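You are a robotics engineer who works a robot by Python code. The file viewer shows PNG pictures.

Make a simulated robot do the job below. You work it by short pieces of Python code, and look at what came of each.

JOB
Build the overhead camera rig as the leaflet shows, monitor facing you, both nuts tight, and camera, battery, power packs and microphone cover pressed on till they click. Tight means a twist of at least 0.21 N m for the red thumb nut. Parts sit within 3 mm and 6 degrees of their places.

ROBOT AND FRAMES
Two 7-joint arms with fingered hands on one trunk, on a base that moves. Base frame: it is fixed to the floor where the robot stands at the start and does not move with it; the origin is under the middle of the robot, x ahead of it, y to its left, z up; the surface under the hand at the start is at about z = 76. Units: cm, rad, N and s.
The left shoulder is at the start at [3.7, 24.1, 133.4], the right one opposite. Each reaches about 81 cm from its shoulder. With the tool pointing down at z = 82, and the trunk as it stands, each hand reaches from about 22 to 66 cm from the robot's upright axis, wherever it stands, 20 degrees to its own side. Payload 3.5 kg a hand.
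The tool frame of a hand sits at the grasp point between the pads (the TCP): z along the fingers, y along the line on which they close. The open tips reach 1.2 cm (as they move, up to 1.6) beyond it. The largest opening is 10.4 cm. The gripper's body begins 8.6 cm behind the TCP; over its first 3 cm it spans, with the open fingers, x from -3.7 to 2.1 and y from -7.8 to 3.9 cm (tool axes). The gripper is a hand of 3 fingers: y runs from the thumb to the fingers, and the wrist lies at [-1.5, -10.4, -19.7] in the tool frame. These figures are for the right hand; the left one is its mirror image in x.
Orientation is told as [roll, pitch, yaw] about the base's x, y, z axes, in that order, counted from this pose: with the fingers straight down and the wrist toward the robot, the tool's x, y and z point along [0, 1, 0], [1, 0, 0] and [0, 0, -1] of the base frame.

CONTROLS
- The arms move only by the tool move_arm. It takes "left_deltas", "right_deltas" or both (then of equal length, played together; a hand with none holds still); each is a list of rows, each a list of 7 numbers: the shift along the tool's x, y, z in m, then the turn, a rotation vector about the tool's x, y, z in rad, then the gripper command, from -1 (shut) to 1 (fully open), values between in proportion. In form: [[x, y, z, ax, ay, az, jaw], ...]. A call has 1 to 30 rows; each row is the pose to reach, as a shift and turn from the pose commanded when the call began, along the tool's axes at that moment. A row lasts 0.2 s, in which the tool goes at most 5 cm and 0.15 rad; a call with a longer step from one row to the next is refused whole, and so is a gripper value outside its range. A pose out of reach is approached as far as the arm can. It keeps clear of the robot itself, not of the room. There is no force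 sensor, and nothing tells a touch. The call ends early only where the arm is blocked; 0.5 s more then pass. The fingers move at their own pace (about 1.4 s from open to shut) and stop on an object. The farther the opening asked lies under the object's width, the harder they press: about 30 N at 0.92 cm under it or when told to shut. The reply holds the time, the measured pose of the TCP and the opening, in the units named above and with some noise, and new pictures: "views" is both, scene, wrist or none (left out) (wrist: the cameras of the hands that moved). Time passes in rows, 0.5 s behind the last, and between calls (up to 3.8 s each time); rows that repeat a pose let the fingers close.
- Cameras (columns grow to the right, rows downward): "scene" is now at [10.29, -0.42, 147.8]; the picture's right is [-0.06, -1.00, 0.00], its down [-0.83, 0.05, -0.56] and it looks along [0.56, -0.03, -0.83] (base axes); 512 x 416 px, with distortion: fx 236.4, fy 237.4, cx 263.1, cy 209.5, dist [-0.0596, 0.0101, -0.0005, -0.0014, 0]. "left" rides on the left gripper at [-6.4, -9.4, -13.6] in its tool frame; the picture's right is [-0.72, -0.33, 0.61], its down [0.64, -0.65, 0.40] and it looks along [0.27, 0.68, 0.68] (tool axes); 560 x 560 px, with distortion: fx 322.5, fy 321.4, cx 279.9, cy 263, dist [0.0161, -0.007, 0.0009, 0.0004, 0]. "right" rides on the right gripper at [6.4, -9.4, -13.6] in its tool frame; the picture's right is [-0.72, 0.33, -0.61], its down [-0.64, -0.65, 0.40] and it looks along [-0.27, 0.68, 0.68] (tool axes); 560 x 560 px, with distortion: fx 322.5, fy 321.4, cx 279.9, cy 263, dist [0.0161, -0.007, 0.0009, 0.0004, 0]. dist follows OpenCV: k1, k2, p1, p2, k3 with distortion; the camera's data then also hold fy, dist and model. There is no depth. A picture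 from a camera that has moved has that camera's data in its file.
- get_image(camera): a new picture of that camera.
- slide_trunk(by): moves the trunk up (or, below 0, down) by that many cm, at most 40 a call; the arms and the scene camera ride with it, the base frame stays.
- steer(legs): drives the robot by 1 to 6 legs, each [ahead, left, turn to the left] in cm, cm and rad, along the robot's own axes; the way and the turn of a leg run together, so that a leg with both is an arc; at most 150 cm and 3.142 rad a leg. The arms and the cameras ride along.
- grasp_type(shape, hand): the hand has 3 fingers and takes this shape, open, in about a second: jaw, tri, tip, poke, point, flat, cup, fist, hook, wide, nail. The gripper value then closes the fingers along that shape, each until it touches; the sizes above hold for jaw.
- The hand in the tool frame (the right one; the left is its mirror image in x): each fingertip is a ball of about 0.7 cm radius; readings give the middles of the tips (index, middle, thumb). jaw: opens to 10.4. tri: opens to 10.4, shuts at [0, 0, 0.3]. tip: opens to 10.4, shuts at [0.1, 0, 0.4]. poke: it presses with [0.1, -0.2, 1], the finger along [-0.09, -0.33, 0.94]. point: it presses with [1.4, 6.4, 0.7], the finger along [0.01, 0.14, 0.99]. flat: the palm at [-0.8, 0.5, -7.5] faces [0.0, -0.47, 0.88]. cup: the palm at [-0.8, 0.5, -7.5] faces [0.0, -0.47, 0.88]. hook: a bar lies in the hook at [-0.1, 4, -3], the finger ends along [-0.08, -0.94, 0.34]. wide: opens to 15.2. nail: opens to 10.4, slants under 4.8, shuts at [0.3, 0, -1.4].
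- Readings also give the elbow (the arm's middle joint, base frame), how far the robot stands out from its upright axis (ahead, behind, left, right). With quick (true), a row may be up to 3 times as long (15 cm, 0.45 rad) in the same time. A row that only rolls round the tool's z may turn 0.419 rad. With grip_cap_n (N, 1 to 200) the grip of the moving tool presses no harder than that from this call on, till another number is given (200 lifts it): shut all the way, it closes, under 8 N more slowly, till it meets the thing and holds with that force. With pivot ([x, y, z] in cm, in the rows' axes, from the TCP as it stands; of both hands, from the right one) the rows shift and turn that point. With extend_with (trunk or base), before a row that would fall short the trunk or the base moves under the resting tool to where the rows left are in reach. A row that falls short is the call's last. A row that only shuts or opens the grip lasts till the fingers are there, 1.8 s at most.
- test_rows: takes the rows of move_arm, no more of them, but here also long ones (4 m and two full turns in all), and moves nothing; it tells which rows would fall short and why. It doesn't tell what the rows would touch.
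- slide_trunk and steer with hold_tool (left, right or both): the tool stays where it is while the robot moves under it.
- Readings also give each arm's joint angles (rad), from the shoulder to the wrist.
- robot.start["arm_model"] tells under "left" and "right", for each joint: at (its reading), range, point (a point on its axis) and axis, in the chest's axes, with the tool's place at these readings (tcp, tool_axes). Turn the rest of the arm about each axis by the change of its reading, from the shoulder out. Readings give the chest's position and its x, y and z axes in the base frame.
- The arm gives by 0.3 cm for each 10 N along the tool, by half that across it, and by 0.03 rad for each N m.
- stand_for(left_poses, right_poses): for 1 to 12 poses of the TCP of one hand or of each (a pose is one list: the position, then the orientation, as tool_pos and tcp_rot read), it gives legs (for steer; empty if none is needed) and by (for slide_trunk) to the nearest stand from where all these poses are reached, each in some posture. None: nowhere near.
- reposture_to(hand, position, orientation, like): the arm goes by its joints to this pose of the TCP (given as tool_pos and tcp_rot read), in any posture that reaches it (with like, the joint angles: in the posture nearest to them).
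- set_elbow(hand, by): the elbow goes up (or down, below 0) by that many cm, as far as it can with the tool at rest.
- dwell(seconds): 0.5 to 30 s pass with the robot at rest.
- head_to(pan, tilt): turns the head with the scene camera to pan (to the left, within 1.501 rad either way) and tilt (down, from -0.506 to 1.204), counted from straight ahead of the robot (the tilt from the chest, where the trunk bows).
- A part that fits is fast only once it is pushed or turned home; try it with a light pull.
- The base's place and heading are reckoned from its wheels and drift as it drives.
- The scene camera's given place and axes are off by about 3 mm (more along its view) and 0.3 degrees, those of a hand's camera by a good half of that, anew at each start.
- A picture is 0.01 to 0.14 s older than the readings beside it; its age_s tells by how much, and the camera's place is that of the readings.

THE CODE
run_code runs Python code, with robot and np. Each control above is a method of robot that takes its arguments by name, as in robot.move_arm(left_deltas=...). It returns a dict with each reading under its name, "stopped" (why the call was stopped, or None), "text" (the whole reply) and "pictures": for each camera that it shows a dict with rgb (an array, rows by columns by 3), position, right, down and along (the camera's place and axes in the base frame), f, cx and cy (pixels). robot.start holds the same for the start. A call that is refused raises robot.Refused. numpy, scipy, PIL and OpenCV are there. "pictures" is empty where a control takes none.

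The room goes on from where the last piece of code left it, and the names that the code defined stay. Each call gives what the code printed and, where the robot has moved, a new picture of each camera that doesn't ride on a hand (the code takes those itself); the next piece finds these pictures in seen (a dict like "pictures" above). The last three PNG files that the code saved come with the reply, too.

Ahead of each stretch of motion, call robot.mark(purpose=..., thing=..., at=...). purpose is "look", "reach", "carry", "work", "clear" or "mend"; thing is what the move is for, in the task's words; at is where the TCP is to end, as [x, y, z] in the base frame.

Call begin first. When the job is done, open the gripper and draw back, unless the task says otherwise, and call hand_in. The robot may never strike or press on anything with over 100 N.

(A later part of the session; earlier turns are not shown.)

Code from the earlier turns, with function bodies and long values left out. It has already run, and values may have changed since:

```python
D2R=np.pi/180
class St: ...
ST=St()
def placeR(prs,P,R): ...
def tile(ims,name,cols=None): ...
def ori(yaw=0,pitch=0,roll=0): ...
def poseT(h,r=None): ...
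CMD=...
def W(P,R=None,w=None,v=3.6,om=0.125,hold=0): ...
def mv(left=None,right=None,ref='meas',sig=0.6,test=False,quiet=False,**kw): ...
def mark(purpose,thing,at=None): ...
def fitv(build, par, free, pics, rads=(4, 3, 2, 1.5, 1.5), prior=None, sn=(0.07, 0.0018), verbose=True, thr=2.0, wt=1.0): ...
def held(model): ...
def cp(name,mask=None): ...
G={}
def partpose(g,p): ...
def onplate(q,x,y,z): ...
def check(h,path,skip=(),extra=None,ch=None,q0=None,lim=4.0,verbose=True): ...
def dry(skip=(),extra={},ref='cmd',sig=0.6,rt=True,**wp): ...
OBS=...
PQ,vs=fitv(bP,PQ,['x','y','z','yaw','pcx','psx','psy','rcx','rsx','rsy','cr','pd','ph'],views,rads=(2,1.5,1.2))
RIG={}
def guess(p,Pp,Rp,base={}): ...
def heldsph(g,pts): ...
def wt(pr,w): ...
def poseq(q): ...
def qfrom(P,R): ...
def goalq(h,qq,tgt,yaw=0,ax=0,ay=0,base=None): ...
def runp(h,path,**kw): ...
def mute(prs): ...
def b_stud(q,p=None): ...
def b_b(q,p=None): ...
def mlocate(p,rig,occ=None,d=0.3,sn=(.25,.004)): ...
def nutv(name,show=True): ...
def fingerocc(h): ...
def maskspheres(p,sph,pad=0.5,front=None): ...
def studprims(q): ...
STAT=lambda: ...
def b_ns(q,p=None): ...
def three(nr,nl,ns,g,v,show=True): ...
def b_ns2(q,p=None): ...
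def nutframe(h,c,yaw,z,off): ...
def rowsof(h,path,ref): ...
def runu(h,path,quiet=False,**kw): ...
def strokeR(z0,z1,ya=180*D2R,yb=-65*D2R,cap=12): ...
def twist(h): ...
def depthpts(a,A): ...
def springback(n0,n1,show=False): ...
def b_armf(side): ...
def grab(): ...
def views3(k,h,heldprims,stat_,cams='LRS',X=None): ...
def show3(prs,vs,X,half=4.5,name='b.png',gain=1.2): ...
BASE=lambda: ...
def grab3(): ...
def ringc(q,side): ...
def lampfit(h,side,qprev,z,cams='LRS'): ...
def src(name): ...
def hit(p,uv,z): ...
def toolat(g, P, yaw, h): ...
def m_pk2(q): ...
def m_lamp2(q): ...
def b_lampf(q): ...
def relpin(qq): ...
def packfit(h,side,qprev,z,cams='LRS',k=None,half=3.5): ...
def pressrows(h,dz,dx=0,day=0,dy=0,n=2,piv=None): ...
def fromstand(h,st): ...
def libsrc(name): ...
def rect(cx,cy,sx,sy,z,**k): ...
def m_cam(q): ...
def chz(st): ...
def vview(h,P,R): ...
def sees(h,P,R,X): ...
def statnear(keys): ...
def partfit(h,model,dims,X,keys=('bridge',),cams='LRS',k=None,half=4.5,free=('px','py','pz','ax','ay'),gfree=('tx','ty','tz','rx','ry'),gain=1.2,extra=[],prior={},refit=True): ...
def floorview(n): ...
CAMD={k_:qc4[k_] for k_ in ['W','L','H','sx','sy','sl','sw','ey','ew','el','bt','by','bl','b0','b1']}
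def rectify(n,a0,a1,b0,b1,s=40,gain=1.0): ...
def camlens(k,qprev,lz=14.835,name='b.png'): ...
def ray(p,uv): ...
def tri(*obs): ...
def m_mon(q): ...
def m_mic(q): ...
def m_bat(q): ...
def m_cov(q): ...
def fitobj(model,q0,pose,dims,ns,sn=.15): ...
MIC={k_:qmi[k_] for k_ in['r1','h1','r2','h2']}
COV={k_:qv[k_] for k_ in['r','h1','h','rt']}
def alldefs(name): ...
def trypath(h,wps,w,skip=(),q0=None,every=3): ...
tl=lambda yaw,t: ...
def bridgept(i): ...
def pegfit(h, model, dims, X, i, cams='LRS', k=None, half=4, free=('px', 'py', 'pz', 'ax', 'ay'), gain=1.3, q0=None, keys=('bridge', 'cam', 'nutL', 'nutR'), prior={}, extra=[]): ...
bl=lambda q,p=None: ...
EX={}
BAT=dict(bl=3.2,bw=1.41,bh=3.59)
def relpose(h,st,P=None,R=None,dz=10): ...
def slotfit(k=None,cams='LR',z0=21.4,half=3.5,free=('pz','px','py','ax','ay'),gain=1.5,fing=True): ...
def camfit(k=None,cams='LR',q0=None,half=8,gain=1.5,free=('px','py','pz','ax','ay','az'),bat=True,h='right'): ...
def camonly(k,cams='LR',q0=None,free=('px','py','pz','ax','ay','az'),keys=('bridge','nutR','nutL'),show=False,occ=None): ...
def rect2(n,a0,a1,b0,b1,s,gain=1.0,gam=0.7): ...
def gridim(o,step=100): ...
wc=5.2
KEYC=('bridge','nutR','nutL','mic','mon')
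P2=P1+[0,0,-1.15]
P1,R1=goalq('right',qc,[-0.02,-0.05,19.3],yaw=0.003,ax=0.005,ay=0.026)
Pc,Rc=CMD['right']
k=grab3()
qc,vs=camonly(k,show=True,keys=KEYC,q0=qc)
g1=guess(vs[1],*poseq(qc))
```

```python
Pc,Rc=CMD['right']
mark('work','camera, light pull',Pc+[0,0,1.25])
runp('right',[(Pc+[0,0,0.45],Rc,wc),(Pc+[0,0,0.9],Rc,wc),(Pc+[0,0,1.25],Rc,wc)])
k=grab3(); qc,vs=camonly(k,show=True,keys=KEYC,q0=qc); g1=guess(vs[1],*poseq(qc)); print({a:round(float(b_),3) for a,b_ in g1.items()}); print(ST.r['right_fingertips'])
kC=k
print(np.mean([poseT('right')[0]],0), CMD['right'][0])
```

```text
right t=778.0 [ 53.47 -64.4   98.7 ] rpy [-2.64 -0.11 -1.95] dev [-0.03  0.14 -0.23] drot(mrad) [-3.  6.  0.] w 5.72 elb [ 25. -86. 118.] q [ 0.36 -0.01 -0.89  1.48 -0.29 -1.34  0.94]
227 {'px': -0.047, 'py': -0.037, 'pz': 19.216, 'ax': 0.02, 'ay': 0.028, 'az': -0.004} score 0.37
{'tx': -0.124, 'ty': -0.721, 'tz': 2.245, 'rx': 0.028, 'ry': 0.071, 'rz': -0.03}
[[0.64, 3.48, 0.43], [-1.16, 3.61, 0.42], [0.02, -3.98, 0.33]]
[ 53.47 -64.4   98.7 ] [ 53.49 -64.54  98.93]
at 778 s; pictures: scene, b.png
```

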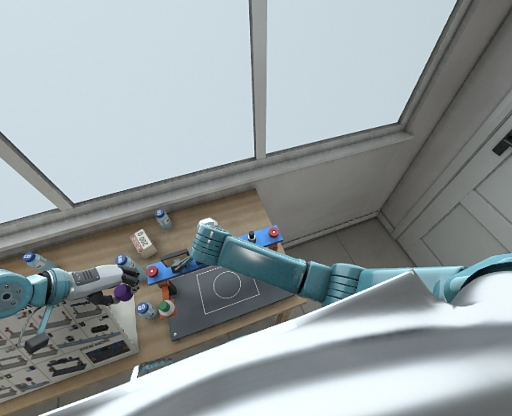

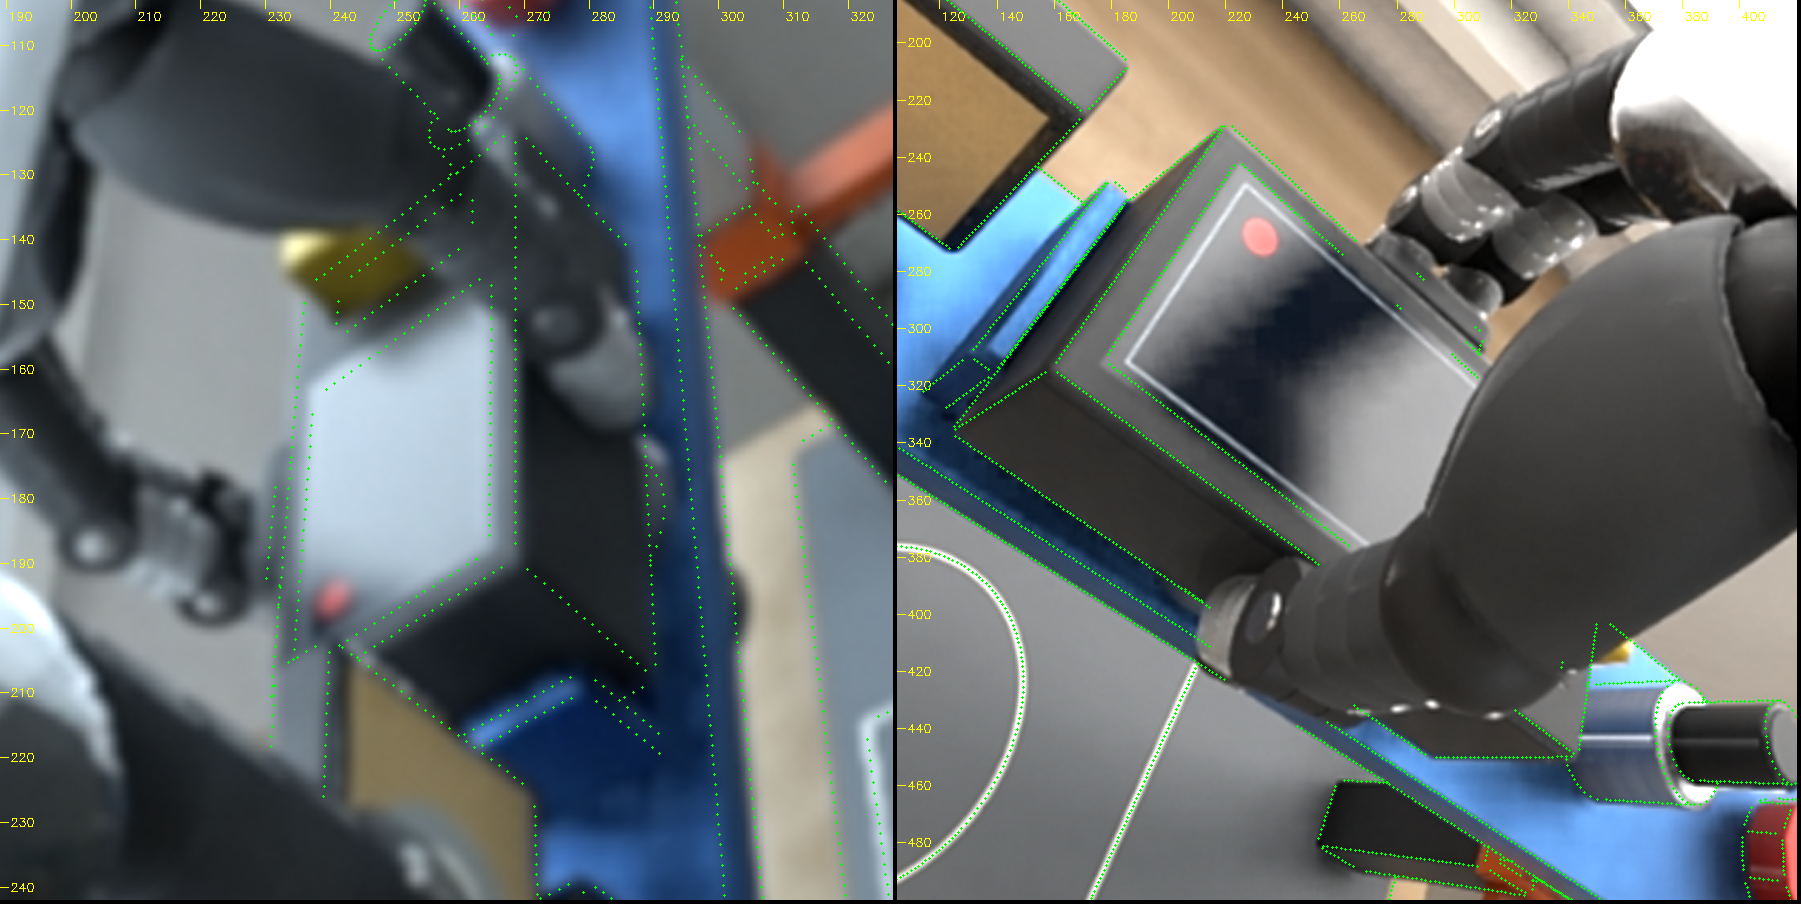

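```python
Pc,Rc=CMD['right']
Pn=Pc+[0,0,-0.28]
Pw=onplate(PQ,-0.07,-4.44,27.0)
R0=ori(PQ['yaw'])
path=[(Pn,Rc,wc),(Pn,Rc,8.2),(Pn+[0,0,1.5],Rc,8.2),(Pn+[0,-0.3,3.6],Rc,8.2),(Pn*0.4+Pw*0.6+[0,0,2.1],R0,7.0),(Pw,R0,5.5)]
check('right',path,(),None)
mark('clear','camera',Pw)
runp('right',path)
k=grab3(); qc,vs=camonly(k,keys=KEYC,q0=qc)
qq,vs=slotfit(k=k,z0=20.7,half=3)
qq_,vs_=slotfit(k=214,z0=20.7,half=3) if False else (None,None)
```

```text
right n 6 end [ 52.95 -68.98 104.16] rpy [ 0.   0.  -0.2] ikerr 0.00 q [ 0.33  0.13 -0.81  1.8  -0.15 -1.47  0.81] elb [ 24. -91. 117.] | camP -0.7(finger@0), lensP 1.1(thumb@0), rbridge 2.3(thumb@0)
right t=780.6 [ 52.96 -68.84 104.22] rpy [ 0.    0.   -0.01] dev [0.01 0.14 0.06] drot(mrad) [0. 0. 3.] w 5.86 elb [ 24. -91. 117.] q [ 0.34  0.13 -0.81  1.79 -0.14 -1.47  0.82]
228 {'px': -0.051, 'py': 0.048, 'pz': 19.219, 'ax': 0.012, 'ay': 0.029, 'az': -0.007} score 0.40
view score 0.63 [-0.02 -0.1  -0.2 ]
view score 0.72 [ 0.03  0.34 -0.2 ]
fit: pz=20.720(0.027), px=-0.066(0.027), py=-4.005(0.025), ax=0.004(0.007), ay=-0.002(0.009) | rms 0.09 n 4368
    L228 [0.   0.02 0.05] [ 0.4  0.3 -0.1]
    R228 [ 0.02  0.   -0.02] [0.2 0.2 0.3]
at 781 s; pictures: scene, b.png
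```

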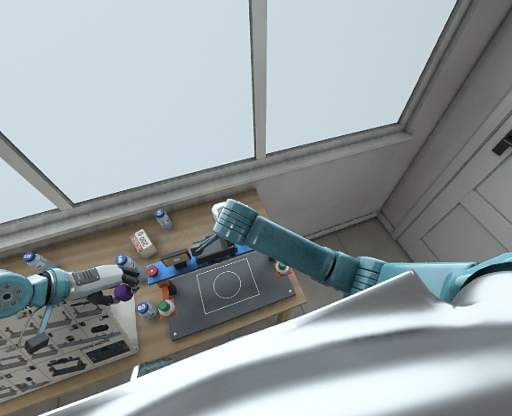

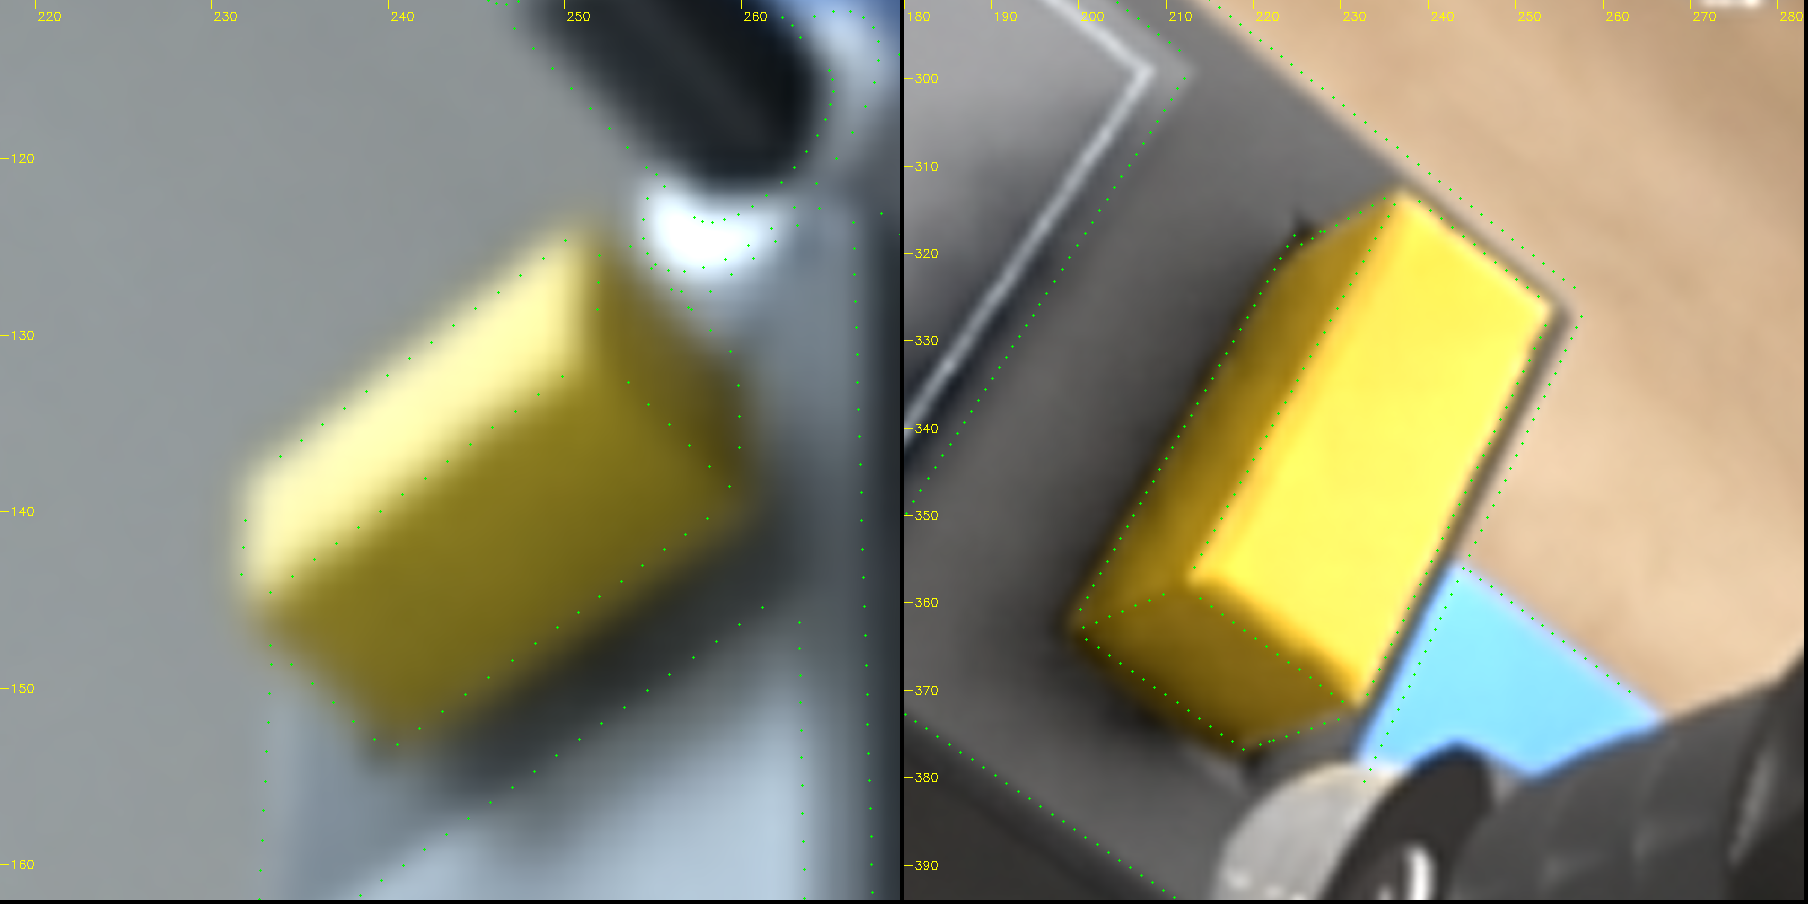

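```python
QCAM=dict(px=-0.05,py=-0.06,pz=19.27,ax=0.005,ay=0.02,az=-0.003)
RIG['cam']=placeR(m_cam(CAMD),*poseq(QCAM)); RIG['bat']=placeR(m_bat(dict(BAT,bw=1.45)),*poseq(dict(px=-0.03,py=-4.02,pz=20.7,ax=0,ay=0,az=0)))
OBS['batP']=RIG['bat']
EX.pop('right',None); EX['left']=heldsph(G['left'],[(0,0,1.6,2.0)])
print(MIC, [np.round((x.V-onplate(PQ,0,0,0)).min(0),2) for x in RIG['mic']],[np.round((x.V-onplate(PQ,0,0,0)).max(0),2) for x in RIG['mic']])
Pm,Rm=toolat(G['left'],onplate(PQ,0.03,-11.24,24.4),-35*D2R,'left'); print(Pm)
Xm=onplate(PQ,0.03,-11.24,23.5)
for P_,y_ in [((44,-97,103),55),((46,-97,102),65),((48,-96,101),70),((46,-95,101),55),((50,-97,101),80)]:
    print(P_,y_,sees('right',np.array(P_,float),ori(y_*D2R),Xm))
print('left own',sees('left',Pm,Rm,Xm))
PRs=np.array([44,-97,103.]); RRs=ori(55*D2R)
wpR=[W(CMD['right'][0]+[-1.5,-6,2.5],ori(10*D2R),5.0),W(PRs,RRs,4.6)]
wpL=[W([47,-47,108.5],ori(-58*D2R),0.8,v=2.0),W([51,-66,108.5],ori(-42*D2R),0.8,v=3.0),W(Pm+[0,0.5,2.5],Rm,0.8,v=3),W(Pm,Rm,0.8,v=1.5)]
dry(left=wpL,right=wpR,extra=EX)
trypath('right',[(w_['P'],w_['R']) for w_ in wpR],4.6)
```

```text
{'r1': 1.202327761680928, 'h1': 2.610063591258123, 'r2': 0.7481184471016744, 'h2': 4.931812054159879} [array([ -1.2 , -12.44,  18.1 ]), array([ -0.75, -11.99,  20.71])] [array([  1.2 , -10.04,  20.71]), array([  0.75, -10.49,  23.03])]
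[ 52.53 -75.86 103.22]
(44, -97, 103) 55 px [297. 131.] free 80 dist 35 elev 26 bearing 52
(46, -97, 102) 65 px [317. 142.] free 60 dist 35 elev 25 bearing 58
(48, -96, 101) 70 px [324. 145.] free 55 dist 33 elev 25 bearing 62
(46, -95, 101) 55 px [298. 124.] free 86 dist 32 elev 25 bearing 53
(50, -97, 101) 80 px [336. 153.] free 42 dist 34 elev 24 bearing 70
left own px [311. 338.] free 29 dist 20 elev 53 bearing -1
left n 17 end [ 52.53 -75.86 103.22] rpy [ -0.4  -1.2 -35. ] ikerr 0.01 q [ 0.48 -0.09 -0.94  1.44  0.08 -1.16  0.4 ] elb [ 28. -46. 119.] | micP 1.0(held@16), batP 3.8(held@12)
right n 11 end [ 44. -97. 103.] rpy [ 0.  0. 55.] ikerr 0.01 q [ 0.11  1.26 -0.66  1.88  1.52 -0.63 -0.73] elb [  16. -117.  135.] | batP 2.3(finger@0), camP 3.2(finger@0)
arm-arm 14.7
every row is in reach
  q [ 0.11  1.26 -0.66  1.88  1.52 -0.63 -0.73] err 0.01 marg 0.41 j4 maxdq 0.32 batP 2.6(finger), camP 3.7(finger), micP 4.8(finger), rbridge 6.1(finger)
     [ 52. -71. 105.] [ 0.32  0.21 -0.79  1.88 -0.07 -1.47  0.76] [ 24. -93. 117.]
     [ 51. -78. 106.] [ 0.26  0.49 -0.68  2.07  0.22 -1.35  0.56] [  22. -101.  119.]
     [ 48. -86. 105.] [ 0.15  0.87 -0.59  2.09  0.64 -0.99  0.23] [  18. -111.  125.]
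     [ 45. -94. 103.] [ 0.12  1.2  -0.65  1.95  1.26 -0.65 -0.41] [  16. -116.  133.]
at 781 s; pictures: scene
```

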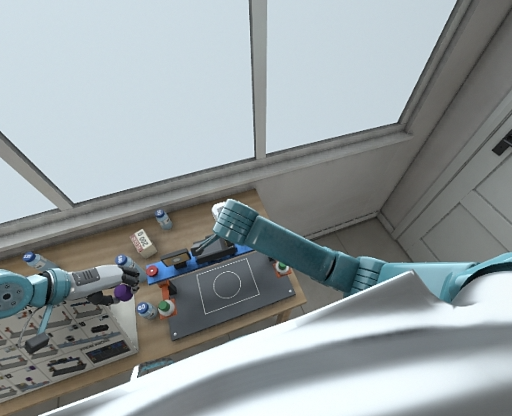

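```python
mark('carry','purple microphone cover',Pm)
mv(left=wpL,right=wpR,ref='cmd')
k=grab3()
KEYM=('bridge','cam','bat','nutR','nutL','mon')
def covfit(k=None,q0=None,half=3.5,free=('px','py','pz','ax','ay'),cams='LRS',z=24,dims=None,dfree=(),gain=1.4,mfree=('mx','my'),m0={},prior={}):
    k=k or grab3(); p=cp('L%d'%k); g=G['left']; X=onplate(PQ,0,-11.24,z); dims=dims or COV
    st=statnear(KEYM)
    mic=lambda q: placeR(m_mic(MIC),*poseq(dict(px=q['mx'],py=q['my'],pz=q['mz'],ax=q['max'],ay=q['may'],az=0)))
    qm=dict(dict(mx=0.0,my=-11.24,mz=18.1,max=0,may=0),**m0)
    vs=views3(k,'left',held(m_cov)(g,p),st+mic(qm),X=X,cams=cams)
    q=dict(dims); q.update(qm); q.update(q0 or qfrom(*partpose(g,vs[0])))
    bl=lambda q,p=None: st+[wt(x,2*getattr(x,'wt',1)) for x in mic(q)]+[wt(x,3*getattr(x,'wt',1)) for x in placeR(m_cov(q),*poseq(q))]
    qq,vs=fitv(bl,q,list(free)+list(mfree)+list(dfree),vs,rads=(4,3,2,1.5,1.2),sn=(.1,.002),wt=.3,prior=dict(dict(ax=.03,ay=.03,mx=.1,my=.1,max=.02,may=.02),**prior))
    show3(bl(qq),vs,X,half=half,gain=gain); return qq,vs
qq,vs=covfit(k,dfree=('r','h1','h','rt'))
tile([cp('R%d'%k)['rgb'],cp('L%d'%k)['rgb']],'a.png')
```

```text
left t=784.5 [ 52.54 -75.77 103.1 ] rpy [ -0.4  -1.2 -34.9] dev [ 0.01  0.09 -0.12] drot(mrad) [-1. -0.  2.] w 2.45 elb [ 31. -44. 121.] q [ 0.59 -0.02 -1.09  1.44  0.18 -1.14  0.55]
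right t=784.5 [ 44.14 -96.86 103.04] rpy [-0.23 -0.06 54.65] dev [0.14 0.14 0.04] drot(mrad) [-1. -4. -6.] w 4.73 elb [  16. -117.  135.] q [ 0.14  1.26 -0.69  1.88  1.51 -0.61 -0.71]
view score 0.79 [ 0.11  0.18 -0.2 ]
view score 0.75 [-0.02 -0.14 -0.11]
view score 0.82 [-0.16  0.01 -0.12]
fit: px=-0.055(0.029), py=-11.002(0.025), pz=24.419(0.024), ax=0.007(0.009), ay=-0.046(0.009), mx=-0.046(0.012), my=-11.287(0.011), r=1.651(0.020), h1=2.750(0.097), h=3.395(0.026), rt=1.351(0.017) | rms 0.09 n 5050
    L229 [ 0.01 -0.01  0.01] [-0.2 -0.2  0.1]
    R229 [-0.01  0.01  0.  ] [ 0.2  0.3 -0. ]
    S229 [-0.01  0.01  0.01] [-0.  -0.  -0.2]
at 784 s; pictures: scene, b.png, a.png
```

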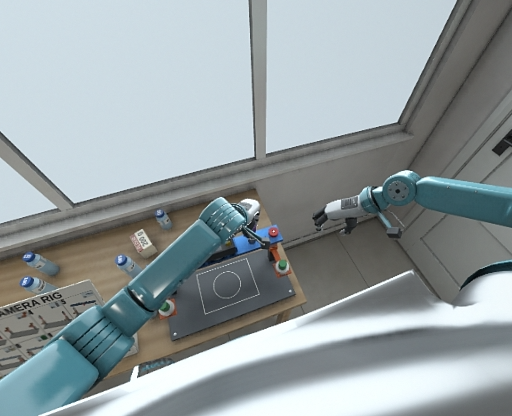

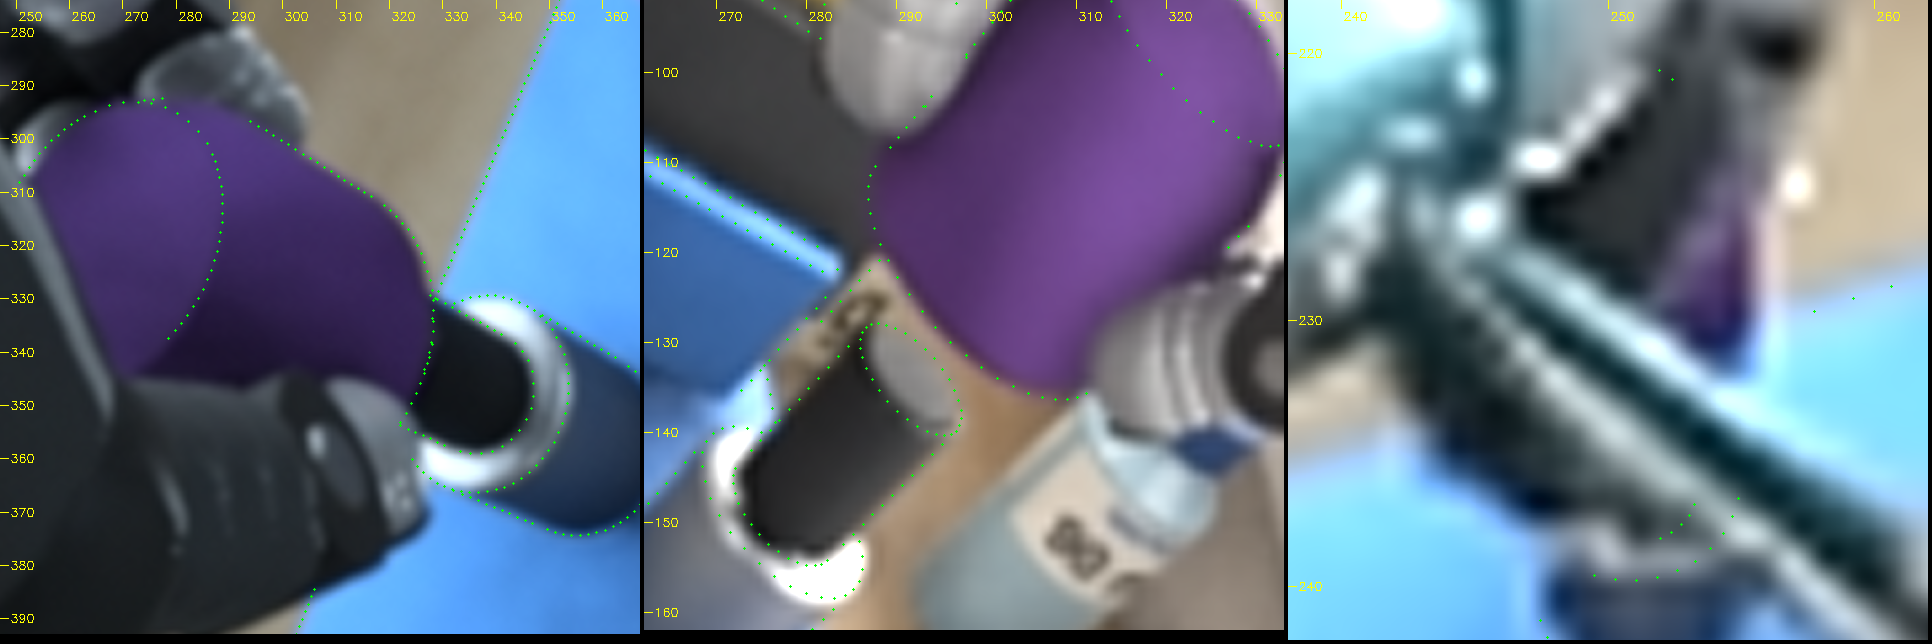

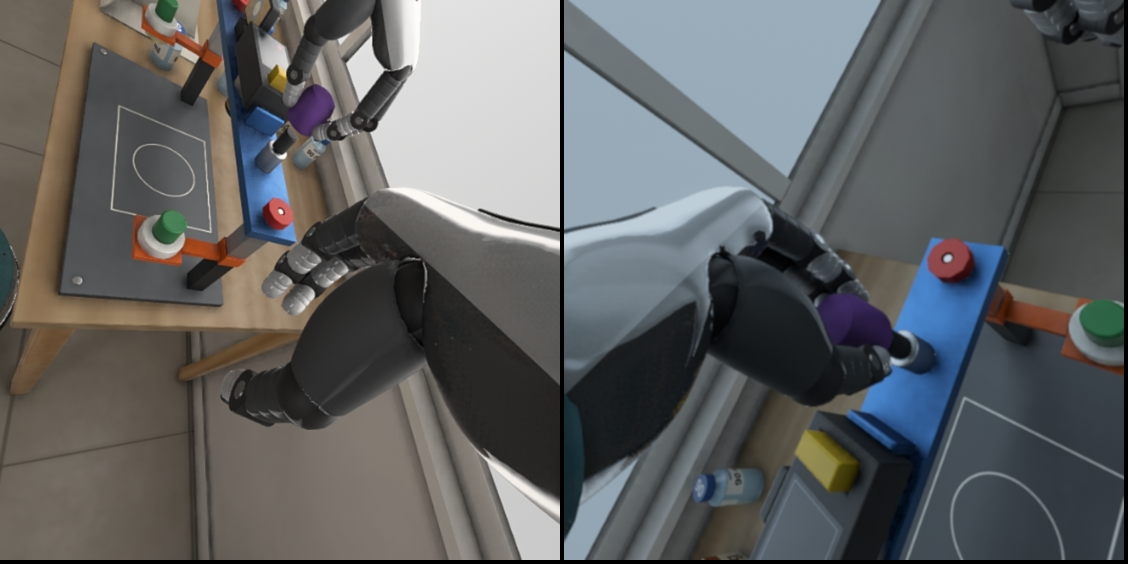

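```python
COV=dict(r=1.65,h1=2.75,h=3.39,rt=1.35)
G['left']=guess(vs[0],*poseq(qq),COV); print({a:round(float(b_),3) for a,b_ in G['left'].items()})
Pn,Rn=goalq('left',qq,[qq['mx'],qq['my'],23.4],yaw=qq['az'],ax=0.002,ay=-0.012)
mv(left=[W(Pn,Rn,0.8,v=1.0)],ref='cmd')
qq,vs=covfit(cams='LR',z=23.7,mfree=('mx','my','max','may'))
print('stem top',poseq(dict(px=qq['mx'],py=qq['my'],pz=18.1,ax=qq['max'],ay=qq['may'],az=0))[1]@[0,0,4.93]+[qq['mx'],qq['my'],18.1])
```

```text
{'r': 1.65, 'h1': 2.75, 'h': 3.39, 'rt': 1.35, 'tx': 0.37, 'ty': 0.128, 'tz': 1.513, 'rx': -0.01, 'ry': 0.04, 'rz': -0.926}
left t=785.3 [ 52.41 -76.   102.19] rpy [ -1.78   0.23 -34.9 ] dev [-0.19  0.14 -0.03] drot(mrad) [-2.  1.  2.] w 2.45 elb [ 32. -44. 122.] q [ 0.64 -0.01 -1.15  1.38  0.24 -1.1   0.6 ]
view score 0.72 [ 0.1   0.08 -0.08]
view score 0.75 [-0.01 -0.13 -0.11]
fit: px=-0.096(0.021), py=-11.296(0.016), pz=23.453(0.020), ax=-0.001(0.008), ay=-0.019(0.006), mx=-0.021(0.022), my=-11.285(0.019), max=-0.002(0.008), may=-0.011(0.008) | rms 0.09 n 4454
    L230 [ 0.01 -0.01  0.  ] [-0.2 -0.1  0.1]
    R230 [-0.02 -0.   -0.01] [ 0.1  0.4 -0.1]
stem top [ -0.08 -11.27  23.03]
at 785 s; pictures: scene, b.png
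```

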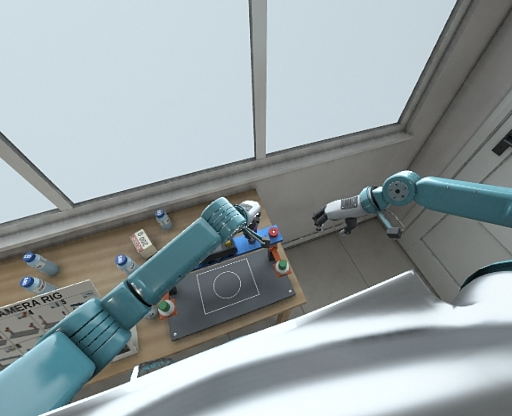

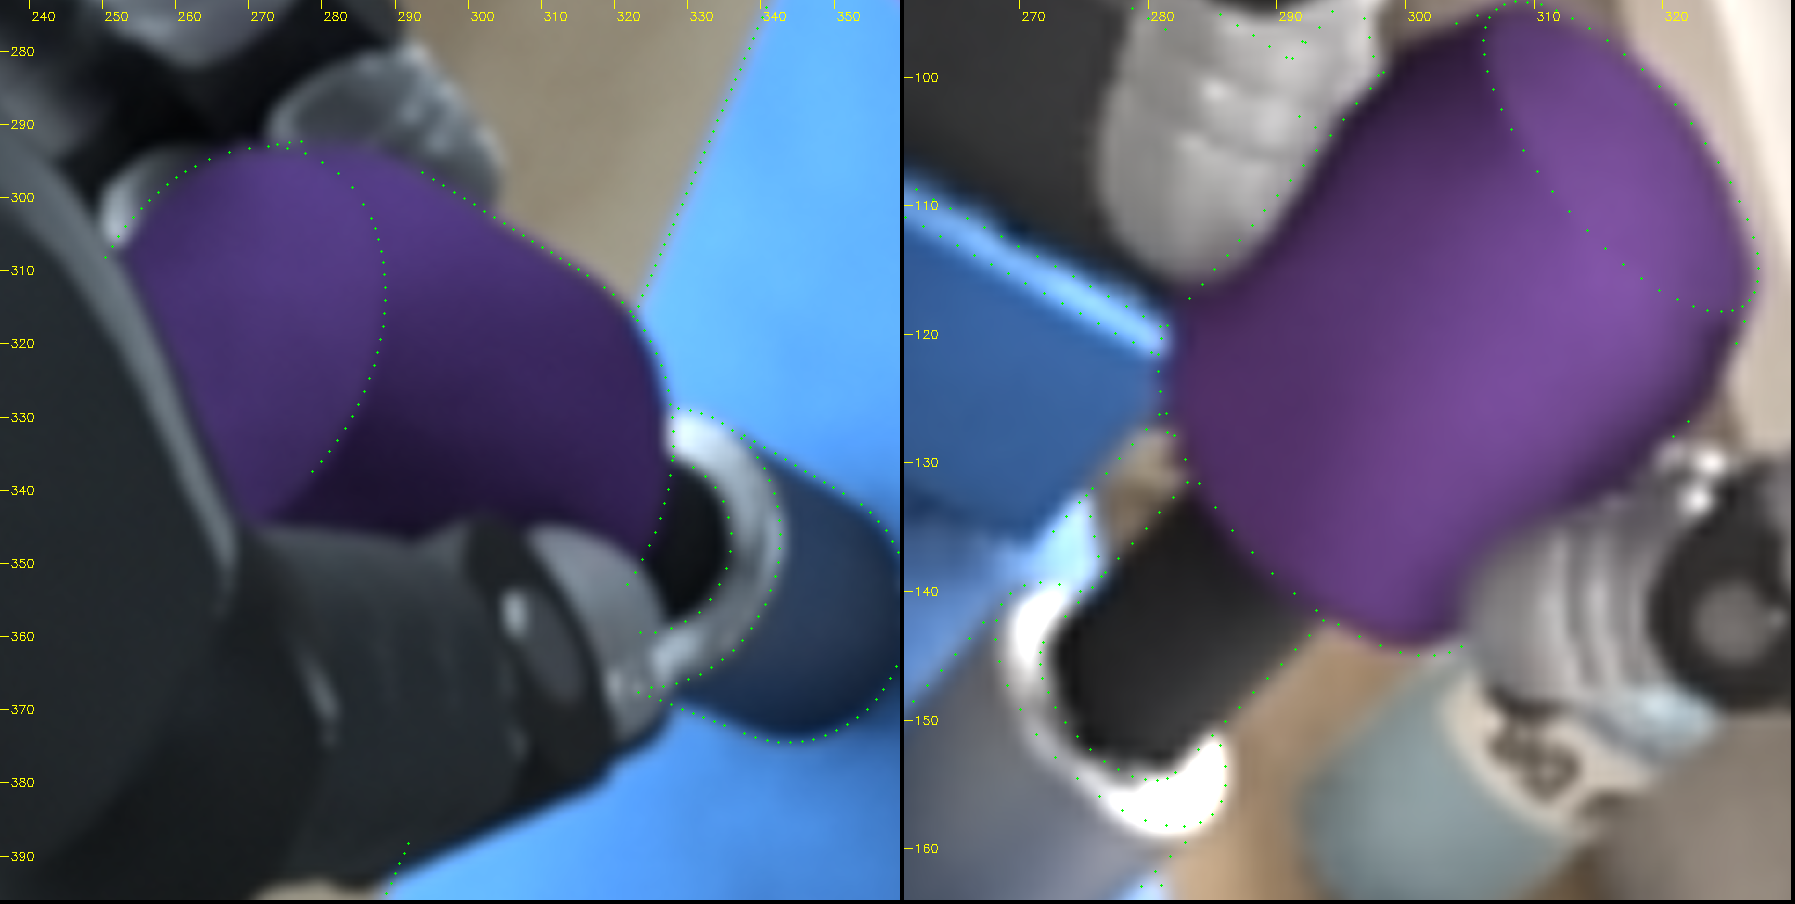

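```python
G['left']=guess(vs[0],*poseq(qq),COV)
P1,R1=goalq('left',qq,[-0.07,-11.28,23.1],yaw=qq['az'],ax=-0.001,ay=-0.011)
mark('work','purple microphone cover, press on till it clicks',P1+[0,0,-2.9])
runp('left',[(P1,R1,0.8),(P1+[0,0,-0.35],R1,0.8),(P1+[0,0,-0.7],R1,0.8),(P1+[0,0,-1.0],R1,0.8)])
qq,vs=covfit(cams='LR',z=23.0,mfree=('mx','my','max','may')); print(ST.r['left_fingertips'])
```

```text
left t=786.4 [ 52.77 -75.99 100.78] rpy [ -1.83   0.74 -34.78] dev [ 0.13  0.13 -0.09] drot(mrad) [2. 1. 4.] w 2.45 elb [ 32. -44. 122.] q [ 0.63 -0.02 -1.15  1.33  0.24 -1.06  0.59]
view score 0.81 [ 0.06  0.23 -0.03]
view score 0.75 [-0.01 -0.12 -0.09]
fit: px=-0.032(0.021), py=-11.256(0.016), pz=22.044(0.020), ax=0.006(0.008), ay=-0.010(0.006), mx=-0.035(0.023), my=-11.272(0.020), max=0.012(0.010), may=-0.013(0.009) | rms 0.09 n 4450
    L231 [ 0.01 -0.    0.  ] [-0.1 -0.1  0. ]
    R231 [-0.01 -0.01 -0.02] [-0.1  0.4 -0.1]
[[-0.52, 1.92, 0.36], [1.18, 2.01, 0.28], [0.12, -2.11, 0.25]]
at 786 s; pictures: scene, b.png
```

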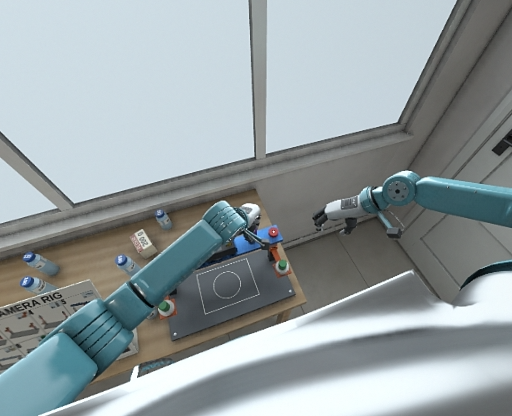

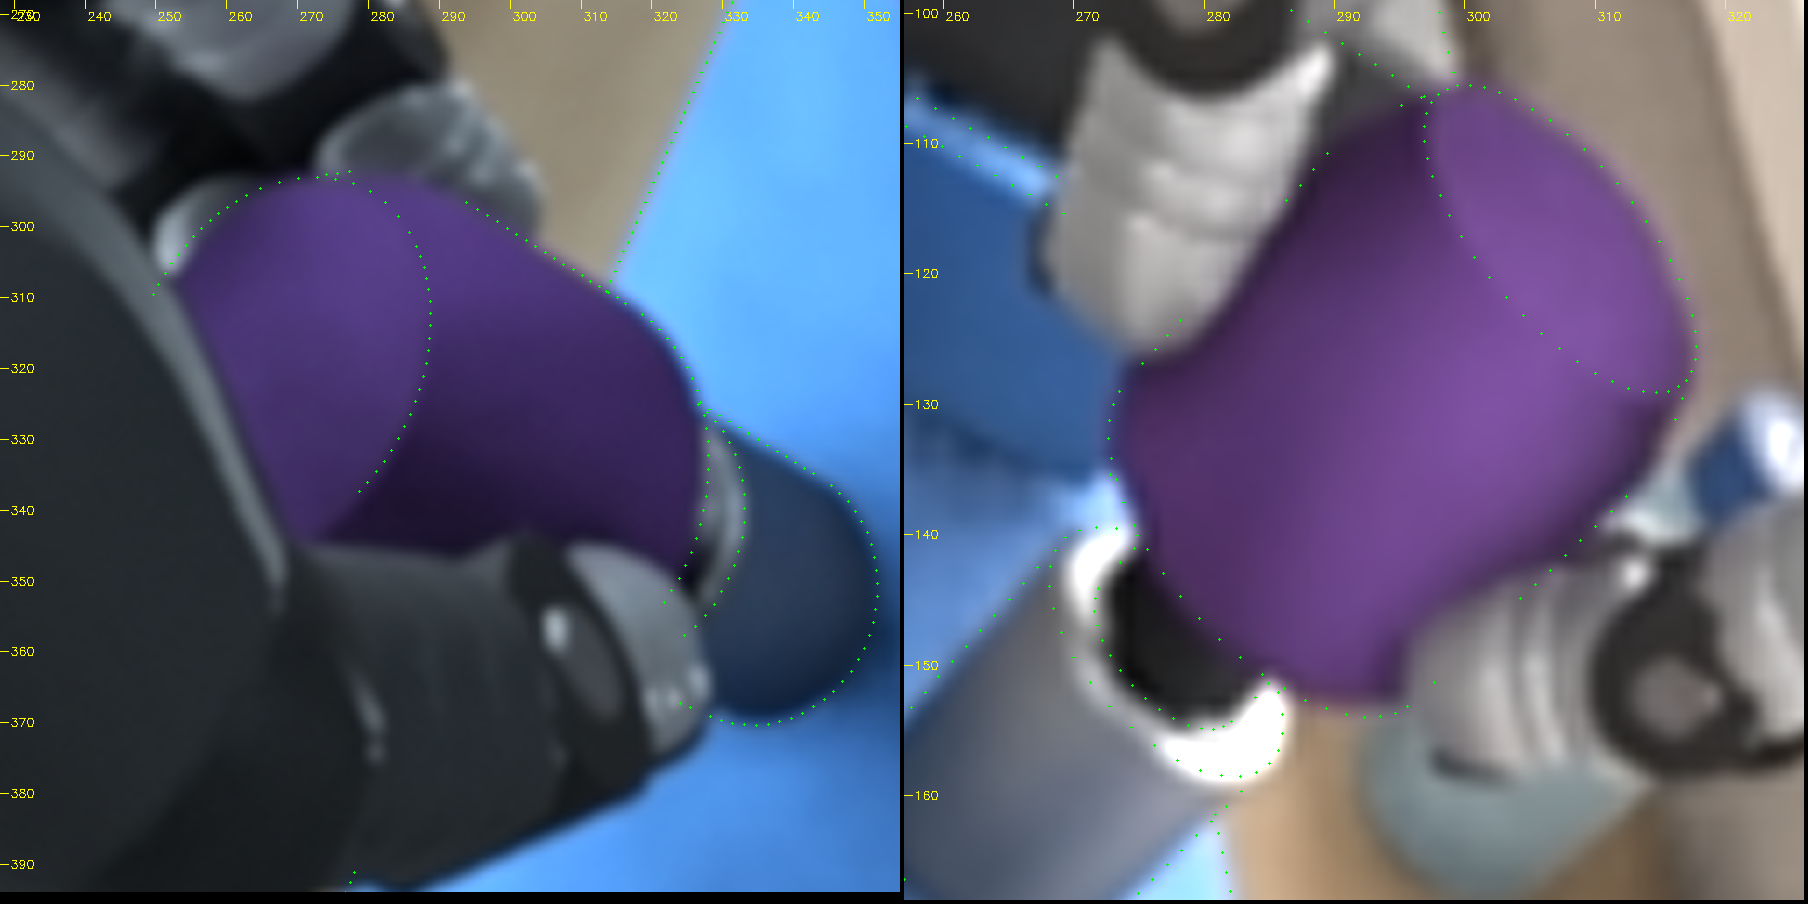

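```python
Pc,Rc=CMD['left']
runp('left',[(Pc+[-0.03,0,-0.45],Rc,0.8),(Pc+[-0.05,0,-0.9],Rc,0.8),(Pc+[-0.05,0,-1.2],Rc,0.8),(Pc+[-0.05,0,-1.5],Rc,0.8)])
qq,vs=covfit(cams='LR',z=22.0,mfree=('mx','my','max','may')); print(ST.r['left_fingertips']); print({a:round(float(b_),3) for a,b_ in guess(vs[0],*poseq(qq)).items()})
```

```text
left t=787.5 [ 52.7  -76.06  99.69] rpy [ -1.89   0.46 -34.84] dev [0.12 0.06 0.32] drot(mrad) [-1. -3.  3.] w 2.46 elb [ 32. -44. 122.] q [ 0.64 -0.02 -1.18  1.29  0.24 -1.02  0.62]
view score 0.75 [-0.01  0.12 -0.06]
view score 0.76 [-0.05 -0.11 -0.14]
fit: px=0.009(0.023), py=-11.274(0.015), pz=20.941(0.021), ax=0.017(0.007), ay=-0.034(0.006), mx=-0.035(0.025), my=-11.242(0.020), max=0.000(0.018), may=0.001(0.018) | rms 0.09 n 4521
    L232 [ 0. -0. -0.] [-0.  -0.2 -0.1]
    R232 [-0.01  0.01 -0.02] [ 0.3  0.5 -0.2]
[[-0.54, 1.97, 0.3], [1.18, 2.01, 0.28], [0.27, -2.13, 0.3]]
{'tx': 0.443, 'ty': 0.122, 'tz': 1.441, 'rx': -0.021, 'ry': 0.067, 'rz': -0.926}
at 788 s; pictures: scene, b.png
```

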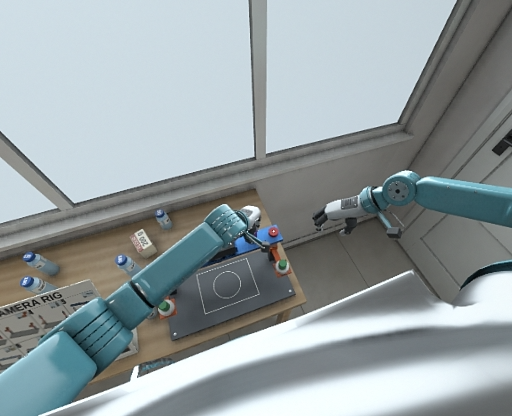

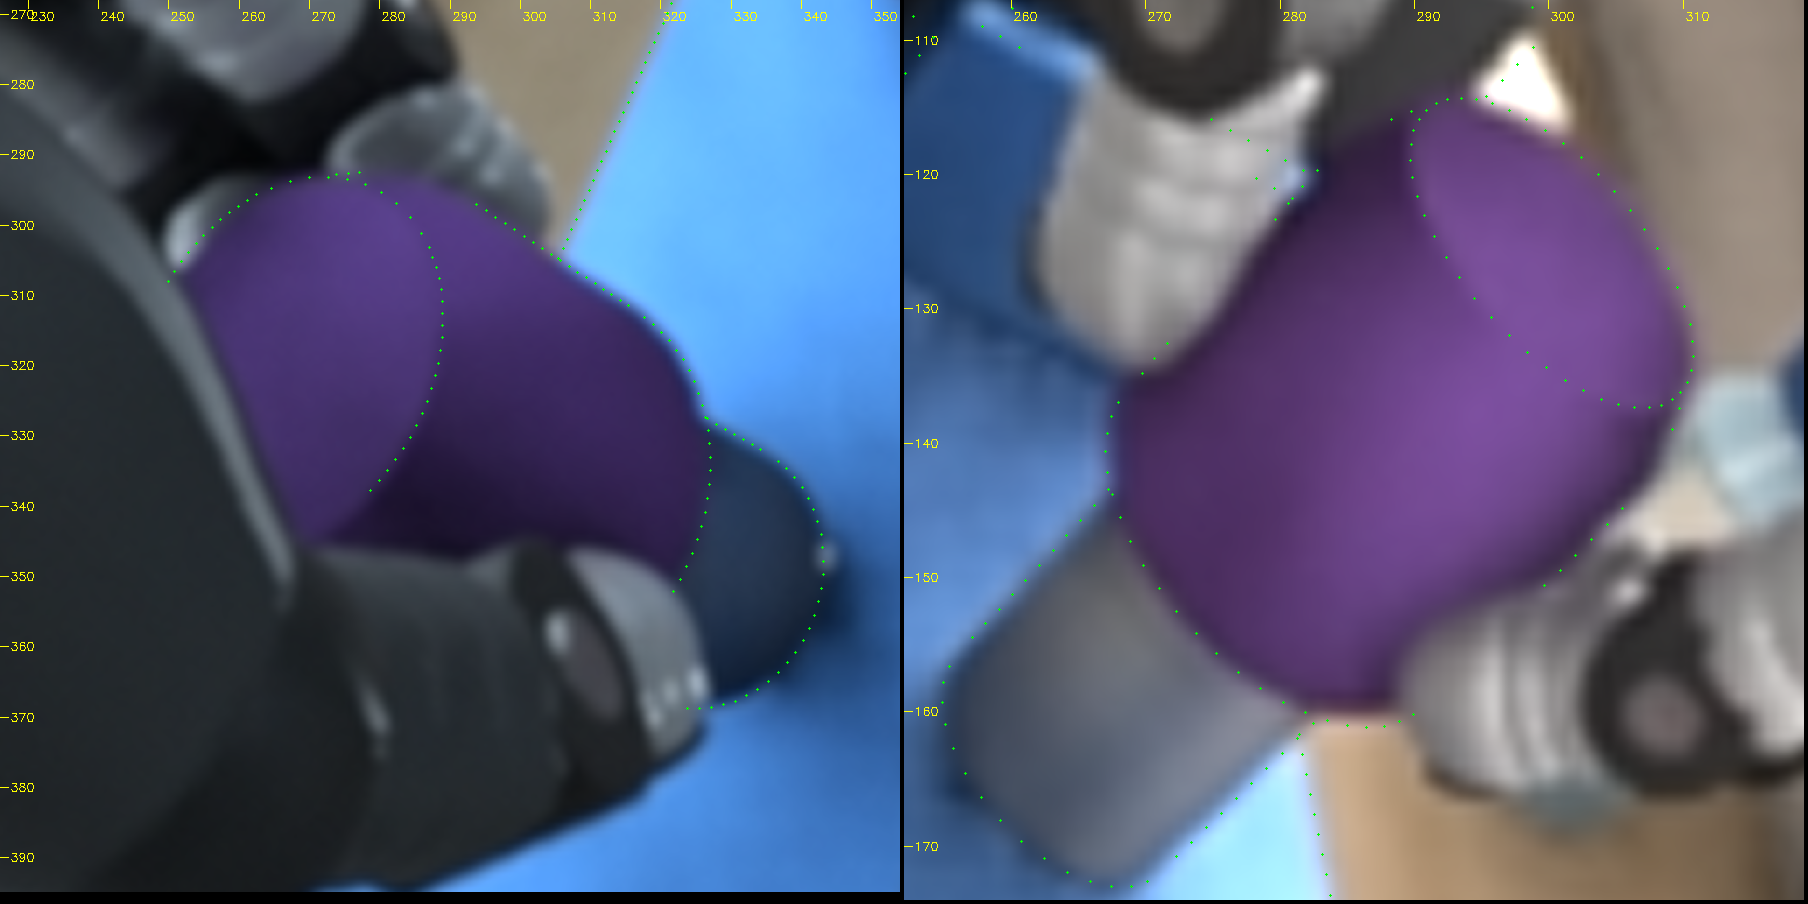

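```python
Pc,Rc=CMD['left']
runp('left',[(Pc+[0,0,-0.3],Rc,0.8),(Pc+[0,0,-0.6],Rc,0.8)])
qq,vs=covfit(cams='LR',z=22.0,mfree=('mx','my')); print(ST.r['left_fingertips']); print({a:round(float(b_),3) for a,b_ in guess(vs[0],*poseq(qq)).items()})
```

```text
left t=788.2 [ 52.54 -76.2   99.67] rpy [ -1.95   0.11 -34.84] dev [-0.04 -0.08  0.9 ] drot(mrad) [-6. -7.  3.] w 2.49 elb [ 32. -44. 122.] q [ 0.64 -0.03 -1.18  1.28  0.24 -1.01  0.62]
view score 0.74 [-0.1  0.2 -0.1]
view score 0.76 [-0.19 -0.06 -0.15]
fit: px=0.012(0.023), py=-11.290(0.015), pz=20.939(0.021), ax=0.014(0.007), ay=-0.040(0.006), mx=-0.050(0.019), my=-11.254(0.018) | rms 0.09 n 4515
    L233 [ 0. -0.  0.] [-0.  -0.2 -0.1]
    R233 [-0.02 -0.01 -0.02] [-0.1  0.7 -0.3]
[[-0.54, 1.97, 0.3], [1.18, 2.01, 0.28], [0.27, -2.13, 0.3]]
{'tx': 0.465, 'ty': 0.102, 'tz': 1.356, 'rx': -0.022, 'ry': 0.07, 'rz': -0.926}
at 788 s; pictures: scene, b.png
```

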